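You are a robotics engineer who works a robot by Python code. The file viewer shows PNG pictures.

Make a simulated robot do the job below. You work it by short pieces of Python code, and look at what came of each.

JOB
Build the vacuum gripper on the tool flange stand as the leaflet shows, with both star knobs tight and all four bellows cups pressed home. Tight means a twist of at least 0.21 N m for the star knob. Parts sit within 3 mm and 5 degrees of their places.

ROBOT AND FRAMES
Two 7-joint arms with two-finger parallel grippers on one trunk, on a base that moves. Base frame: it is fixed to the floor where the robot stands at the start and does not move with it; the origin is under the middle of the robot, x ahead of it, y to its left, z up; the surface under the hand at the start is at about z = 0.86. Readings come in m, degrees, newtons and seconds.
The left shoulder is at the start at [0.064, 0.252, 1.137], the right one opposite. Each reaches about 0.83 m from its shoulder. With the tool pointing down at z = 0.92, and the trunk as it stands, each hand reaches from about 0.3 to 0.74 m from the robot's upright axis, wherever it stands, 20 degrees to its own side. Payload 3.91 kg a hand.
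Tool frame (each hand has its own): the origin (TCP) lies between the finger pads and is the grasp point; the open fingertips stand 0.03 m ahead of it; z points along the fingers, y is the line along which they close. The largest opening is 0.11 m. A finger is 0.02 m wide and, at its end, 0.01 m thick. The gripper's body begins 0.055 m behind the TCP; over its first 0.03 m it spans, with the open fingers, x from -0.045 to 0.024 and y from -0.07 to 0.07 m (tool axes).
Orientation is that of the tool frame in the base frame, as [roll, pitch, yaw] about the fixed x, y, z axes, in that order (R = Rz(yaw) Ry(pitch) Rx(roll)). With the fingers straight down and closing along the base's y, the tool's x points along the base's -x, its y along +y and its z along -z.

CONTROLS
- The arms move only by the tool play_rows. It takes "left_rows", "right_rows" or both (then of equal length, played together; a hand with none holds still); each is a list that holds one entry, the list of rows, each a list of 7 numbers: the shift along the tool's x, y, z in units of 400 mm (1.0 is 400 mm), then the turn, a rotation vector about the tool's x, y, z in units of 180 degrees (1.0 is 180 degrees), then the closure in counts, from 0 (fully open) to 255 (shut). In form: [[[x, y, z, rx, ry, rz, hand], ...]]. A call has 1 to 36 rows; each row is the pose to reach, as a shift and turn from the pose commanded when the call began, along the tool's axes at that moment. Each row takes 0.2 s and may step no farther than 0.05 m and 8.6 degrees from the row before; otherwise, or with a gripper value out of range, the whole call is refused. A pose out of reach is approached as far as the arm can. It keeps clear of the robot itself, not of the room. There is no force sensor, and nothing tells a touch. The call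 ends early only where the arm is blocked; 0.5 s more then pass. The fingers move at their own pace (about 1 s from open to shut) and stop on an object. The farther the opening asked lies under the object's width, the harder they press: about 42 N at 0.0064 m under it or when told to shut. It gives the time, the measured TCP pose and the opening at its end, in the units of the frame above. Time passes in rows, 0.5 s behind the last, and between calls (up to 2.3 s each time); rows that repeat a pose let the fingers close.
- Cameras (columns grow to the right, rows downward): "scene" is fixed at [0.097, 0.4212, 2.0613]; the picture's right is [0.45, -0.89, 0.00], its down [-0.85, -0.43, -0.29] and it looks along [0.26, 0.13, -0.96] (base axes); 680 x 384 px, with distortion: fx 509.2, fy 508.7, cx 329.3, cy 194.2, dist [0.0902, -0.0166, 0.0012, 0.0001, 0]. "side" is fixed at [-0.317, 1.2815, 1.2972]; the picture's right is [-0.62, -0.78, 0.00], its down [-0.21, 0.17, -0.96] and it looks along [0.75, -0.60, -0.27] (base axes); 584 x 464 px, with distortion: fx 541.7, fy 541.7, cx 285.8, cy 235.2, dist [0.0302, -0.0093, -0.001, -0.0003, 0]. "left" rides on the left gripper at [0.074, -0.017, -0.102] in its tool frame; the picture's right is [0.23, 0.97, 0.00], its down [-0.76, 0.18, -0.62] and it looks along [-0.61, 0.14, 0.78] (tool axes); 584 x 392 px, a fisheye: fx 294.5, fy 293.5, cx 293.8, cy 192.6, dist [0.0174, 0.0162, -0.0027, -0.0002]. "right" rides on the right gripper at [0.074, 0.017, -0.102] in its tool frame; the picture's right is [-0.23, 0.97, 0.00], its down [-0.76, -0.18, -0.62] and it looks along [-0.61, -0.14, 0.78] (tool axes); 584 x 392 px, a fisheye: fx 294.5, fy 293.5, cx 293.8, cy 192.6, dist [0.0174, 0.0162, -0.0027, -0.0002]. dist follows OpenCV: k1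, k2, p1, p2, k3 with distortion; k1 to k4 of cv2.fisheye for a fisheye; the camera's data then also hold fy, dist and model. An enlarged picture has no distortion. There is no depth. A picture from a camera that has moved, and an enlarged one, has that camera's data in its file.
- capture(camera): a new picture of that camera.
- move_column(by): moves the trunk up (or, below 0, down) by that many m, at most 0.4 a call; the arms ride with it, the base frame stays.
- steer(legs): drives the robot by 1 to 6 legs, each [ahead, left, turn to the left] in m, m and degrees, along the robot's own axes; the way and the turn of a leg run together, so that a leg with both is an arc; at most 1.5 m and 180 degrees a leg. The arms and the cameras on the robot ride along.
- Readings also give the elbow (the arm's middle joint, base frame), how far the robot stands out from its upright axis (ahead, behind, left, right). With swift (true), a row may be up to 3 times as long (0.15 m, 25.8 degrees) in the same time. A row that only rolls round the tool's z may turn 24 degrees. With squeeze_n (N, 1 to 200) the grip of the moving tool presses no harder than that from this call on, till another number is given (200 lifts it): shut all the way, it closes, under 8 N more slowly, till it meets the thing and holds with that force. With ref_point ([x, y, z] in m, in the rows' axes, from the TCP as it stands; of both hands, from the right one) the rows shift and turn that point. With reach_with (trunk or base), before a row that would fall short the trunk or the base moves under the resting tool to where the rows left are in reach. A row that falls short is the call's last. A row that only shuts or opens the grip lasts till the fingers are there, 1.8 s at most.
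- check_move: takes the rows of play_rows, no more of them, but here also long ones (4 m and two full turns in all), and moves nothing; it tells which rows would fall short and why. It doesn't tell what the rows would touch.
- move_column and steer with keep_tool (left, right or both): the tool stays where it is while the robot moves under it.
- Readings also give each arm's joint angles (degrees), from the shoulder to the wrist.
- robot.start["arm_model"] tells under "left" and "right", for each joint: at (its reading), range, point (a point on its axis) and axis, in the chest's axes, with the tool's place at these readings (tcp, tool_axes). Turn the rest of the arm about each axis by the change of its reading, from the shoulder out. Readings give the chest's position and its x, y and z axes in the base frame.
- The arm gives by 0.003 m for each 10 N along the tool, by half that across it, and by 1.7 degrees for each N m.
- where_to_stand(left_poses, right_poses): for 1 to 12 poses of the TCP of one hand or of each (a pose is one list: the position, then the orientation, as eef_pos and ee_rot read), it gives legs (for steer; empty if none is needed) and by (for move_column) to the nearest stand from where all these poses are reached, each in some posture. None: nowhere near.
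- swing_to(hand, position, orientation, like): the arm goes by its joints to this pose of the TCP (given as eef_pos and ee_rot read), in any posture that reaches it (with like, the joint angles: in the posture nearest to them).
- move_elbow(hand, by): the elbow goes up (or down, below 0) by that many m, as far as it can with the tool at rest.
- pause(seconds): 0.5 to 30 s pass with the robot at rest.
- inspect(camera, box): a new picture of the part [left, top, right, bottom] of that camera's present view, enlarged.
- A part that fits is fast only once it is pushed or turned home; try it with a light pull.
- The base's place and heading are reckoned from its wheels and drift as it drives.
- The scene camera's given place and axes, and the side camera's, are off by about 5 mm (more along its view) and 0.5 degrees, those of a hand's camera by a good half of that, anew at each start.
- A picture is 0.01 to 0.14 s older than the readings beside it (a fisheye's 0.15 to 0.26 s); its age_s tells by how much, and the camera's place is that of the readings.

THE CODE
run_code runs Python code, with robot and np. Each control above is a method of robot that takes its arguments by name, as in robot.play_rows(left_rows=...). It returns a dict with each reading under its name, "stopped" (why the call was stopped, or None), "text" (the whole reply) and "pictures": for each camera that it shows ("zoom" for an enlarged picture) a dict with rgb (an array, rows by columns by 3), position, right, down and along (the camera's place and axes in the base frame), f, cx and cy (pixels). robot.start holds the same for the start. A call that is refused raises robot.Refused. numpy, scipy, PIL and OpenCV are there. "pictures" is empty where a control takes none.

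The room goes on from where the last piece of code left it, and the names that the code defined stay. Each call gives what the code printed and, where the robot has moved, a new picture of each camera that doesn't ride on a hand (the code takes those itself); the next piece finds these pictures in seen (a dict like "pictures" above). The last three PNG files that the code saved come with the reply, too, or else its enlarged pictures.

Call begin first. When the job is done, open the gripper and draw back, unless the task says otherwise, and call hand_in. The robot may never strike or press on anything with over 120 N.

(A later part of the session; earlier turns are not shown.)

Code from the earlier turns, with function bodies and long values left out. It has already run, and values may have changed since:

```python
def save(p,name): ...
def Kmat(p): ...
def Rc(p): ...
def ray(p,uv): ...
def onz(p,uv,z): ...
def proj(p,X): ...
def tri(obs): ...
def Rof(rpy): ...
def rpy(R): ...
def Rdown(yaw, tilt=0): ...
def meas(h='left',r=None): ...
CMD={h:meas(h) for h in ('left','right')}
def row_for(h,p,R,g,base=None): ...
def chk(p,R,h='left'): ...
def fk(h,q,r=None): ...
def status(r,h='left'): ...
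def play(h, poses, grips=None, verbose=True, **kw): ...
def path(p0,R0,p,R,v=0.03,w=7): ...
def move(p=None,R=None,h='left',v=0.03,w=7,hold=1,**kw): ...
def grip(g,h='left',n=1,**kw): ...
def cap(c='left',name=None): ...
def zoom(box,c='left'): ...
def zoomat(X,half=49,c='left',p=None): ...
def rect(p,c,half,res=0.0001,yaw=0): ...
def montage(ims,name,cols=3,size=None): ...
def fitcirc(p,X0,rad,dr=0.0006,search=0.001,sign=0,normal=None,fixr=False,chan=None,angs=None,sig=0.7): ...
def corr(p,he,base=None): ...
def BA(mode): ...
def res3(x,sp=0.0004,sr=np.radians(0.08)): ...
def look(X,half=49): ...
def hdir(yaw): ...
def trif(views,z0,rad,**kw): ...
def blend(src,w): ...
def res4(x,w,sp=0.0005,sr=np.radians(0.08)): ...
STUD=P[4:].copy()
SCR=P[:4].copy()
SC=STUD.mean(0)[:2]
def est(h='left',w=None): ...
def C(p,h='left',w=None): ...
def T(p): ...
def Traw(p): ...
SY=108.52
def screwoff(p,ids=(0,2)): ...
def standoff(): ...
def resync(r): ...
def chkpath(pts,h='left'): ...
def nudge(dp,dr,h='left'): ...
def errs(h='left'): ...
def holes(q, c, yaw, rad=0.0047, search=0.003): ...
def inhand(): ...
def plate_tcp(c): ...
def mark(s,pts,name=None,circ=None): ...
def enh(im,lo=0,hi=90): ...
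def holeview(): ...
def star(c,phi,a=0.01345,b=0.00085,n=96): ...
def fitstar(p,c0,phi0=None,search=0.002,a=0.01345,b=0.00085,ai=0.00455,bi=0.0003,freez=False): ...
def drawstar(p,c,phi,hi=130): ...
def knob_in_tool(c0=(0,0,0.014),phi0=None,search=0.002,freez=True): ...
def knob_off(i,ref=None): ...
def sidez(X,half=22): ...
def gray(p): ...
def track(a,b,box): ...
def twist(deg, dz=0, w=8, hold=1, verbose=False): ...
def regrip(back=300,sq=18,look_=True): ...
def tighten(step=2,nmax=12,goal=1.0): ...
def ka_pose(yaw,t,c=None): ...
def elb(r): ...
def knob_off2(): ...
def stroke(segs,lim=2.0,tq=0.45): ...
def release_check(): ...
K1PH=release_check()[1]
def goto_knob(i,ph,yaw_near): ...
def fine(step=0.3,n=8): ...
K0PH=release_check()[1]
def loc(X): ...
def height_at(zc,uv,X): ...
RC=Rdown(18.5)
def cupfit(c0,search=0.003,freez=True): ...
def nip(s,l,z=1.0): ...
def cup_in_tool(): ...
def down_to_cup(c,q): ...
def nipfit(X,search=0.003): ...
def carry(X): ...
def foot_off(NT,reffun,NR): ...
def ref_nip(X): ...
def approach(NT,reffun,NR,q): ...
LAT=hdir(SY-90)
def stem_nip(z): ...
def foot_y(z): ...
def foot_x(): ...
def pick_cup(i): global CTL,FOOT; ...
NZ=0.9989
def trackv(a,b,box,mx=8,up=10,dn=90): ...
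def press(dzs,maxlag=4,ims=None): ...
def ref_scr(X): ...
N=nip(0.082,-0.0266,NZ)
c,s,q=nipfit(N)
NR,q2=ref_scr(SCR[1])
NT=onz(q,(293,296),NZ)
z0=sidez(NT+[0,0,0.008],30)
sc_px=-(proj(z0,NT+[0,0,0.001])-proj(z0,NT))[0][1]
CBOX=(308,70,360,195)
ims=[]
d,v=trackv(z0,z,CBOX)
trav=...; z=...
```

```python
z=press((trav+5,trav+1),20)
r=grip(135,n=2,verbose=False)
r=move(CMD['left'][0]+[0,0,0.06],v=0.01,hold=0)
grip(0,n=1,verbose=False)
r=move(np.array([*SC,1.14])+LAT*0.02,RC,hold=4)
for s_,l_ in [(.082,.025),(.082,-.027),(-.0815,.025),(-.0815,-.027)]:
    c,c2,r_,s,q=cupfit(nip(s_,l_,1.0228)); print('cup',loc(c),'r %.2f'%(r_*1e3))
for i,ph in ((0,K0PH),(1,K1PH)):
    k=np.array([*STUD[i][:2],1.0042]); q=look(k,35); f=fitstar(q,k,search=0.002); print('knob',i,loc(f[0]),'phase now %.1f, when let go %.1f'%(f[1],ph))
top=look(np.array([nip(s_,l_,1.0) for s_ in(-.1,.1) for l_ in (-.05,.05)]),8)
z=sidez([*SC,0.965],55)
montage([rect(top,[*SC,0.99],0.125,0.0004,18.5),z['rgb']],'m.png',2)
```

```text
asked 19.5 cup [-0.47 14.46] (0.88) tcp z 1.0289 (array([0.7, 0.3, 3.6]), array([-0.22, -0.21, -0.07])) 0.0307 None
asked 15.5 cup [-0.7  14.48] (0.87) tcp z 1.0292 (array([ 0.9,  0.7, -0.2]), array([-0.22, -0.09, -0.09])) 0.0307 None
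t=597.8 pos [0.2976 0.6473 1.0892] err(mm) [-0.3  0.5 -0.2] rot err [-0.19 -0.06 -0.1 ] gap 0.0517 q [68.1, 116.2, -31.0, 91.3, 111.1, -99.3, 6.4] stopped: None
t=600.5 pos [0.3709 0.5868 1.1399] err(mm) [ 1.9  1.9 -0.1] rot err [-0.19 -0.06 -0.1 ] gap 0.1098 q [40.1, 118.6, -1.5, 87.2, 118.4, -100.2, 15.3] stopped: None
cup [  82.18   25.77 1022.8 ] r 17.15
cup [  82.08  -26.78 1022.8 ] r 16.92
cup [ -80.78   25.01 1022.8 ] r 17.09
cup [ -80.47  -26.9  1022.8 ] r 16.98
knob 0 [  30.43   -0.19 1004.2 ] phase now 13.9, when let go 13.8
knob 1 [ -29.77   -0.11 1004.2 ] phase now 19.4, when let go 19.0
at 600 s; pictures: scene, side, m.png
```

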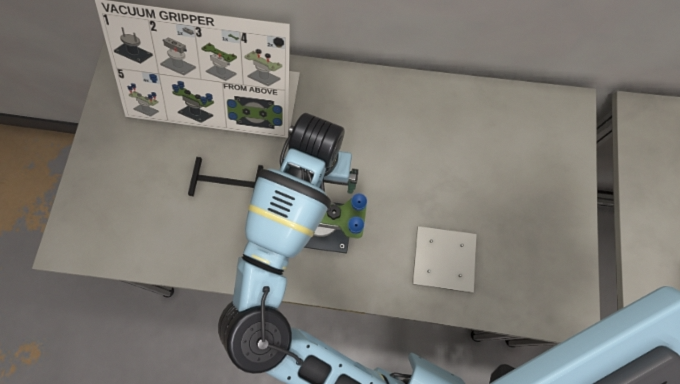

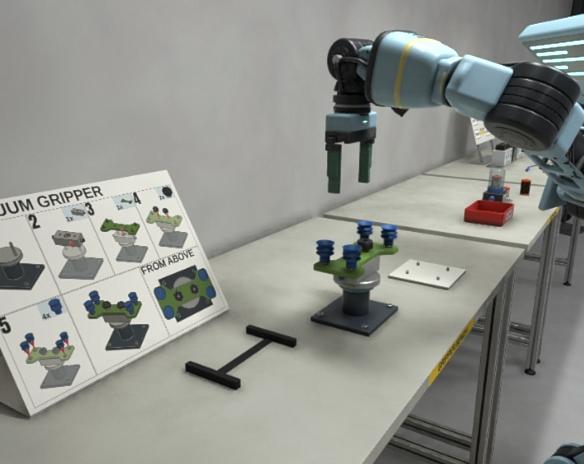

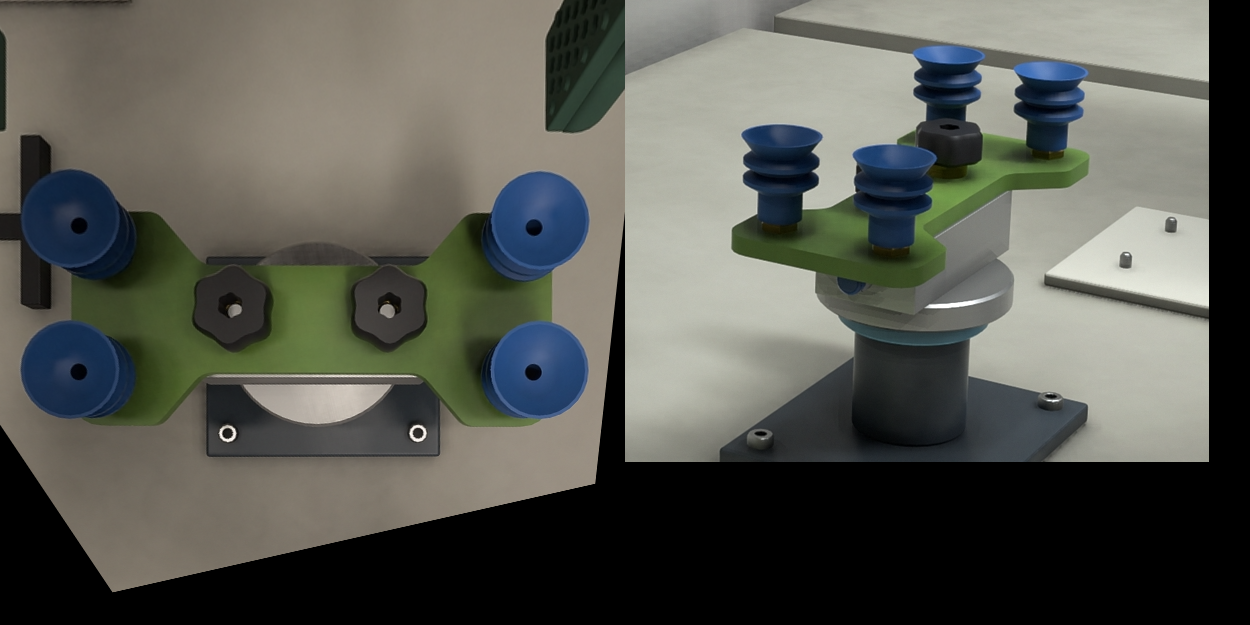

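```python
move([0.41,0.40,1.12],Rdown(60),hold=0)
r=move(np.array([*SC,1.045])-hdir(SY)*0.20,Rdown(SY,-15),hold=4); print(r['left_elbow'])
v=look(np.array([nip(-.0815,l_,z_) for l_ in (-.045,.045) for z_ in (0.94,1.025)]),6)
move(CMD['left'][0]+[0,0,0.07],hold=0)
r=move([0.38,0.36,1.22],Rdown(20),hold=2); print(r['text'])
z=robot.inspect(camera='scene',box=[170,140,490,310])['pictures']['zoom']
montage([v['rgb'],z['rgb']],'m.png',2)
```

```text
t=602.4 pos [0.4104 0.4007 1.1193] err(mm) [ 0.4  0.7 -0.7] rot err [0.05 0.09 0.1 ] gap 0.1098 q [25.6, 133.2, 12.0, 107.8, 132.9, -82.6, 81.4] stopped: None
t=604.8 pos [0.4139 0.3911 1.0472] err(mm) [0.4 2.2 2.2] rot err [-0.13  0.06  0.21] gap 0.1098 q [12.6, 135.0, 17.9, 115.8, 118.7, -80.9, 143.7] stopped: None
[0.168, 0.4807, 1.3218]
t=606.0 pos [0.4137 0.3896 1.1157] err(mm) [0.2 0.7 0.7] rot err [-0.16  0.15  0.13] gap 0.1098 q [16.4, 134.7, 23.8, 109.2, 122.9, -92.1, 139.7] stopped: None
t=609.1 pos [0.3801 0.3613 1.2194] err(mm) [ 0.1  1.3 -0.6] rot err [-0.03 -0.22 -0.2 ] gap 0.1098 q [17.4, 124.7, 45.7, 101.6, 131.4, -107.6, 56.2] stopped: None
time: 609.1
left_eef_pos: [0.3801, 0.3613, 1.2194]
left_ee_rot: [-179.9, 0.2, -160.2]
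left_finger_gap: 0.1098
left_joint angles: [17.4, 124.7, 45.7, 101.6, 131.4, -107.6, 56.2]
left_elbow: [0.1329, 0.5138, 1.2965]
right_eef_pos: [0.3615, -0.2496, 1.1903]
right_ee_rot: [-179.7, -0.3, 180.0]
right_finger_gap: 0.1101
right_joint angles: [154.6, 52.4, -78.7, 112.9, -52.0, 115.3, -108.5]
right_elbow: [0.2537, -0.4982, 1.2354]
left joints allow a turn about the tool's z of: [230.0, -130.0]
trunk travel left (down, up): [-0.364, 0.15]
robot x, y, heading: [0.0005, -0.0008, -0.1]
stands out: [0.432, 0.303, 0.593, 0.568]
chest position: [0.0545, -0.0007, 1.1096]
chest axes: [[0.868, 0.0, -0.4966], [0.0, 1.0, 0.0], [0.4966, 0.0, 0.868]]
at 609 s; pictures: scene, side, m.png
```

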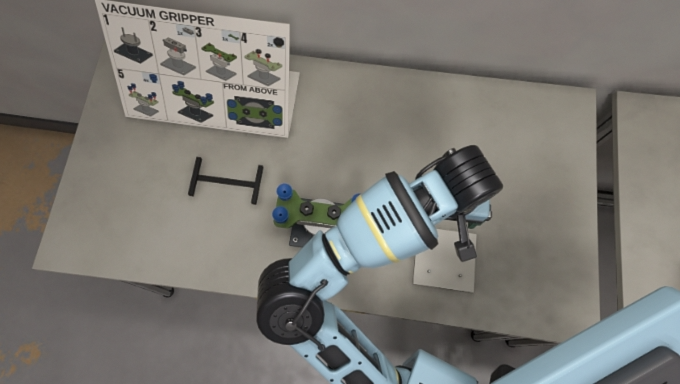

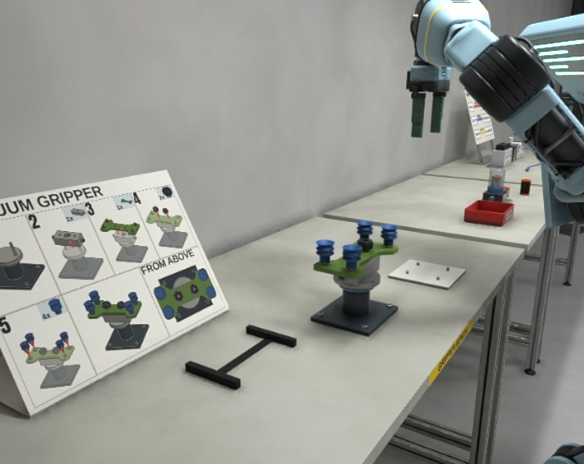

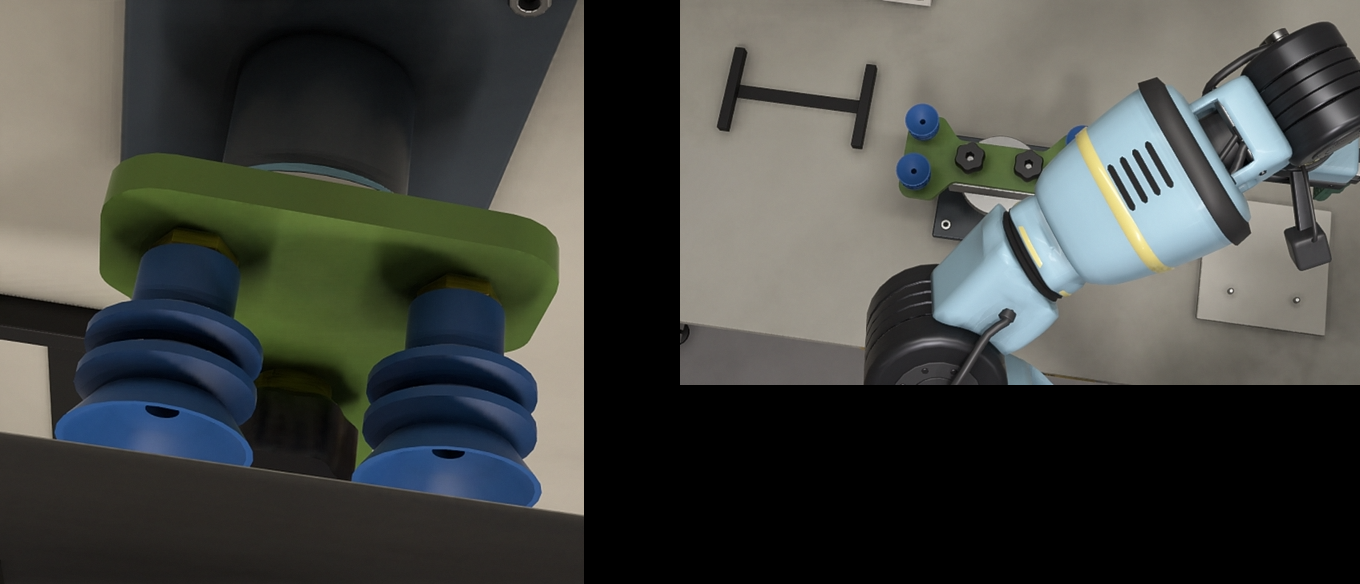

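Request:
hand_in()

```text
Handed in.
```

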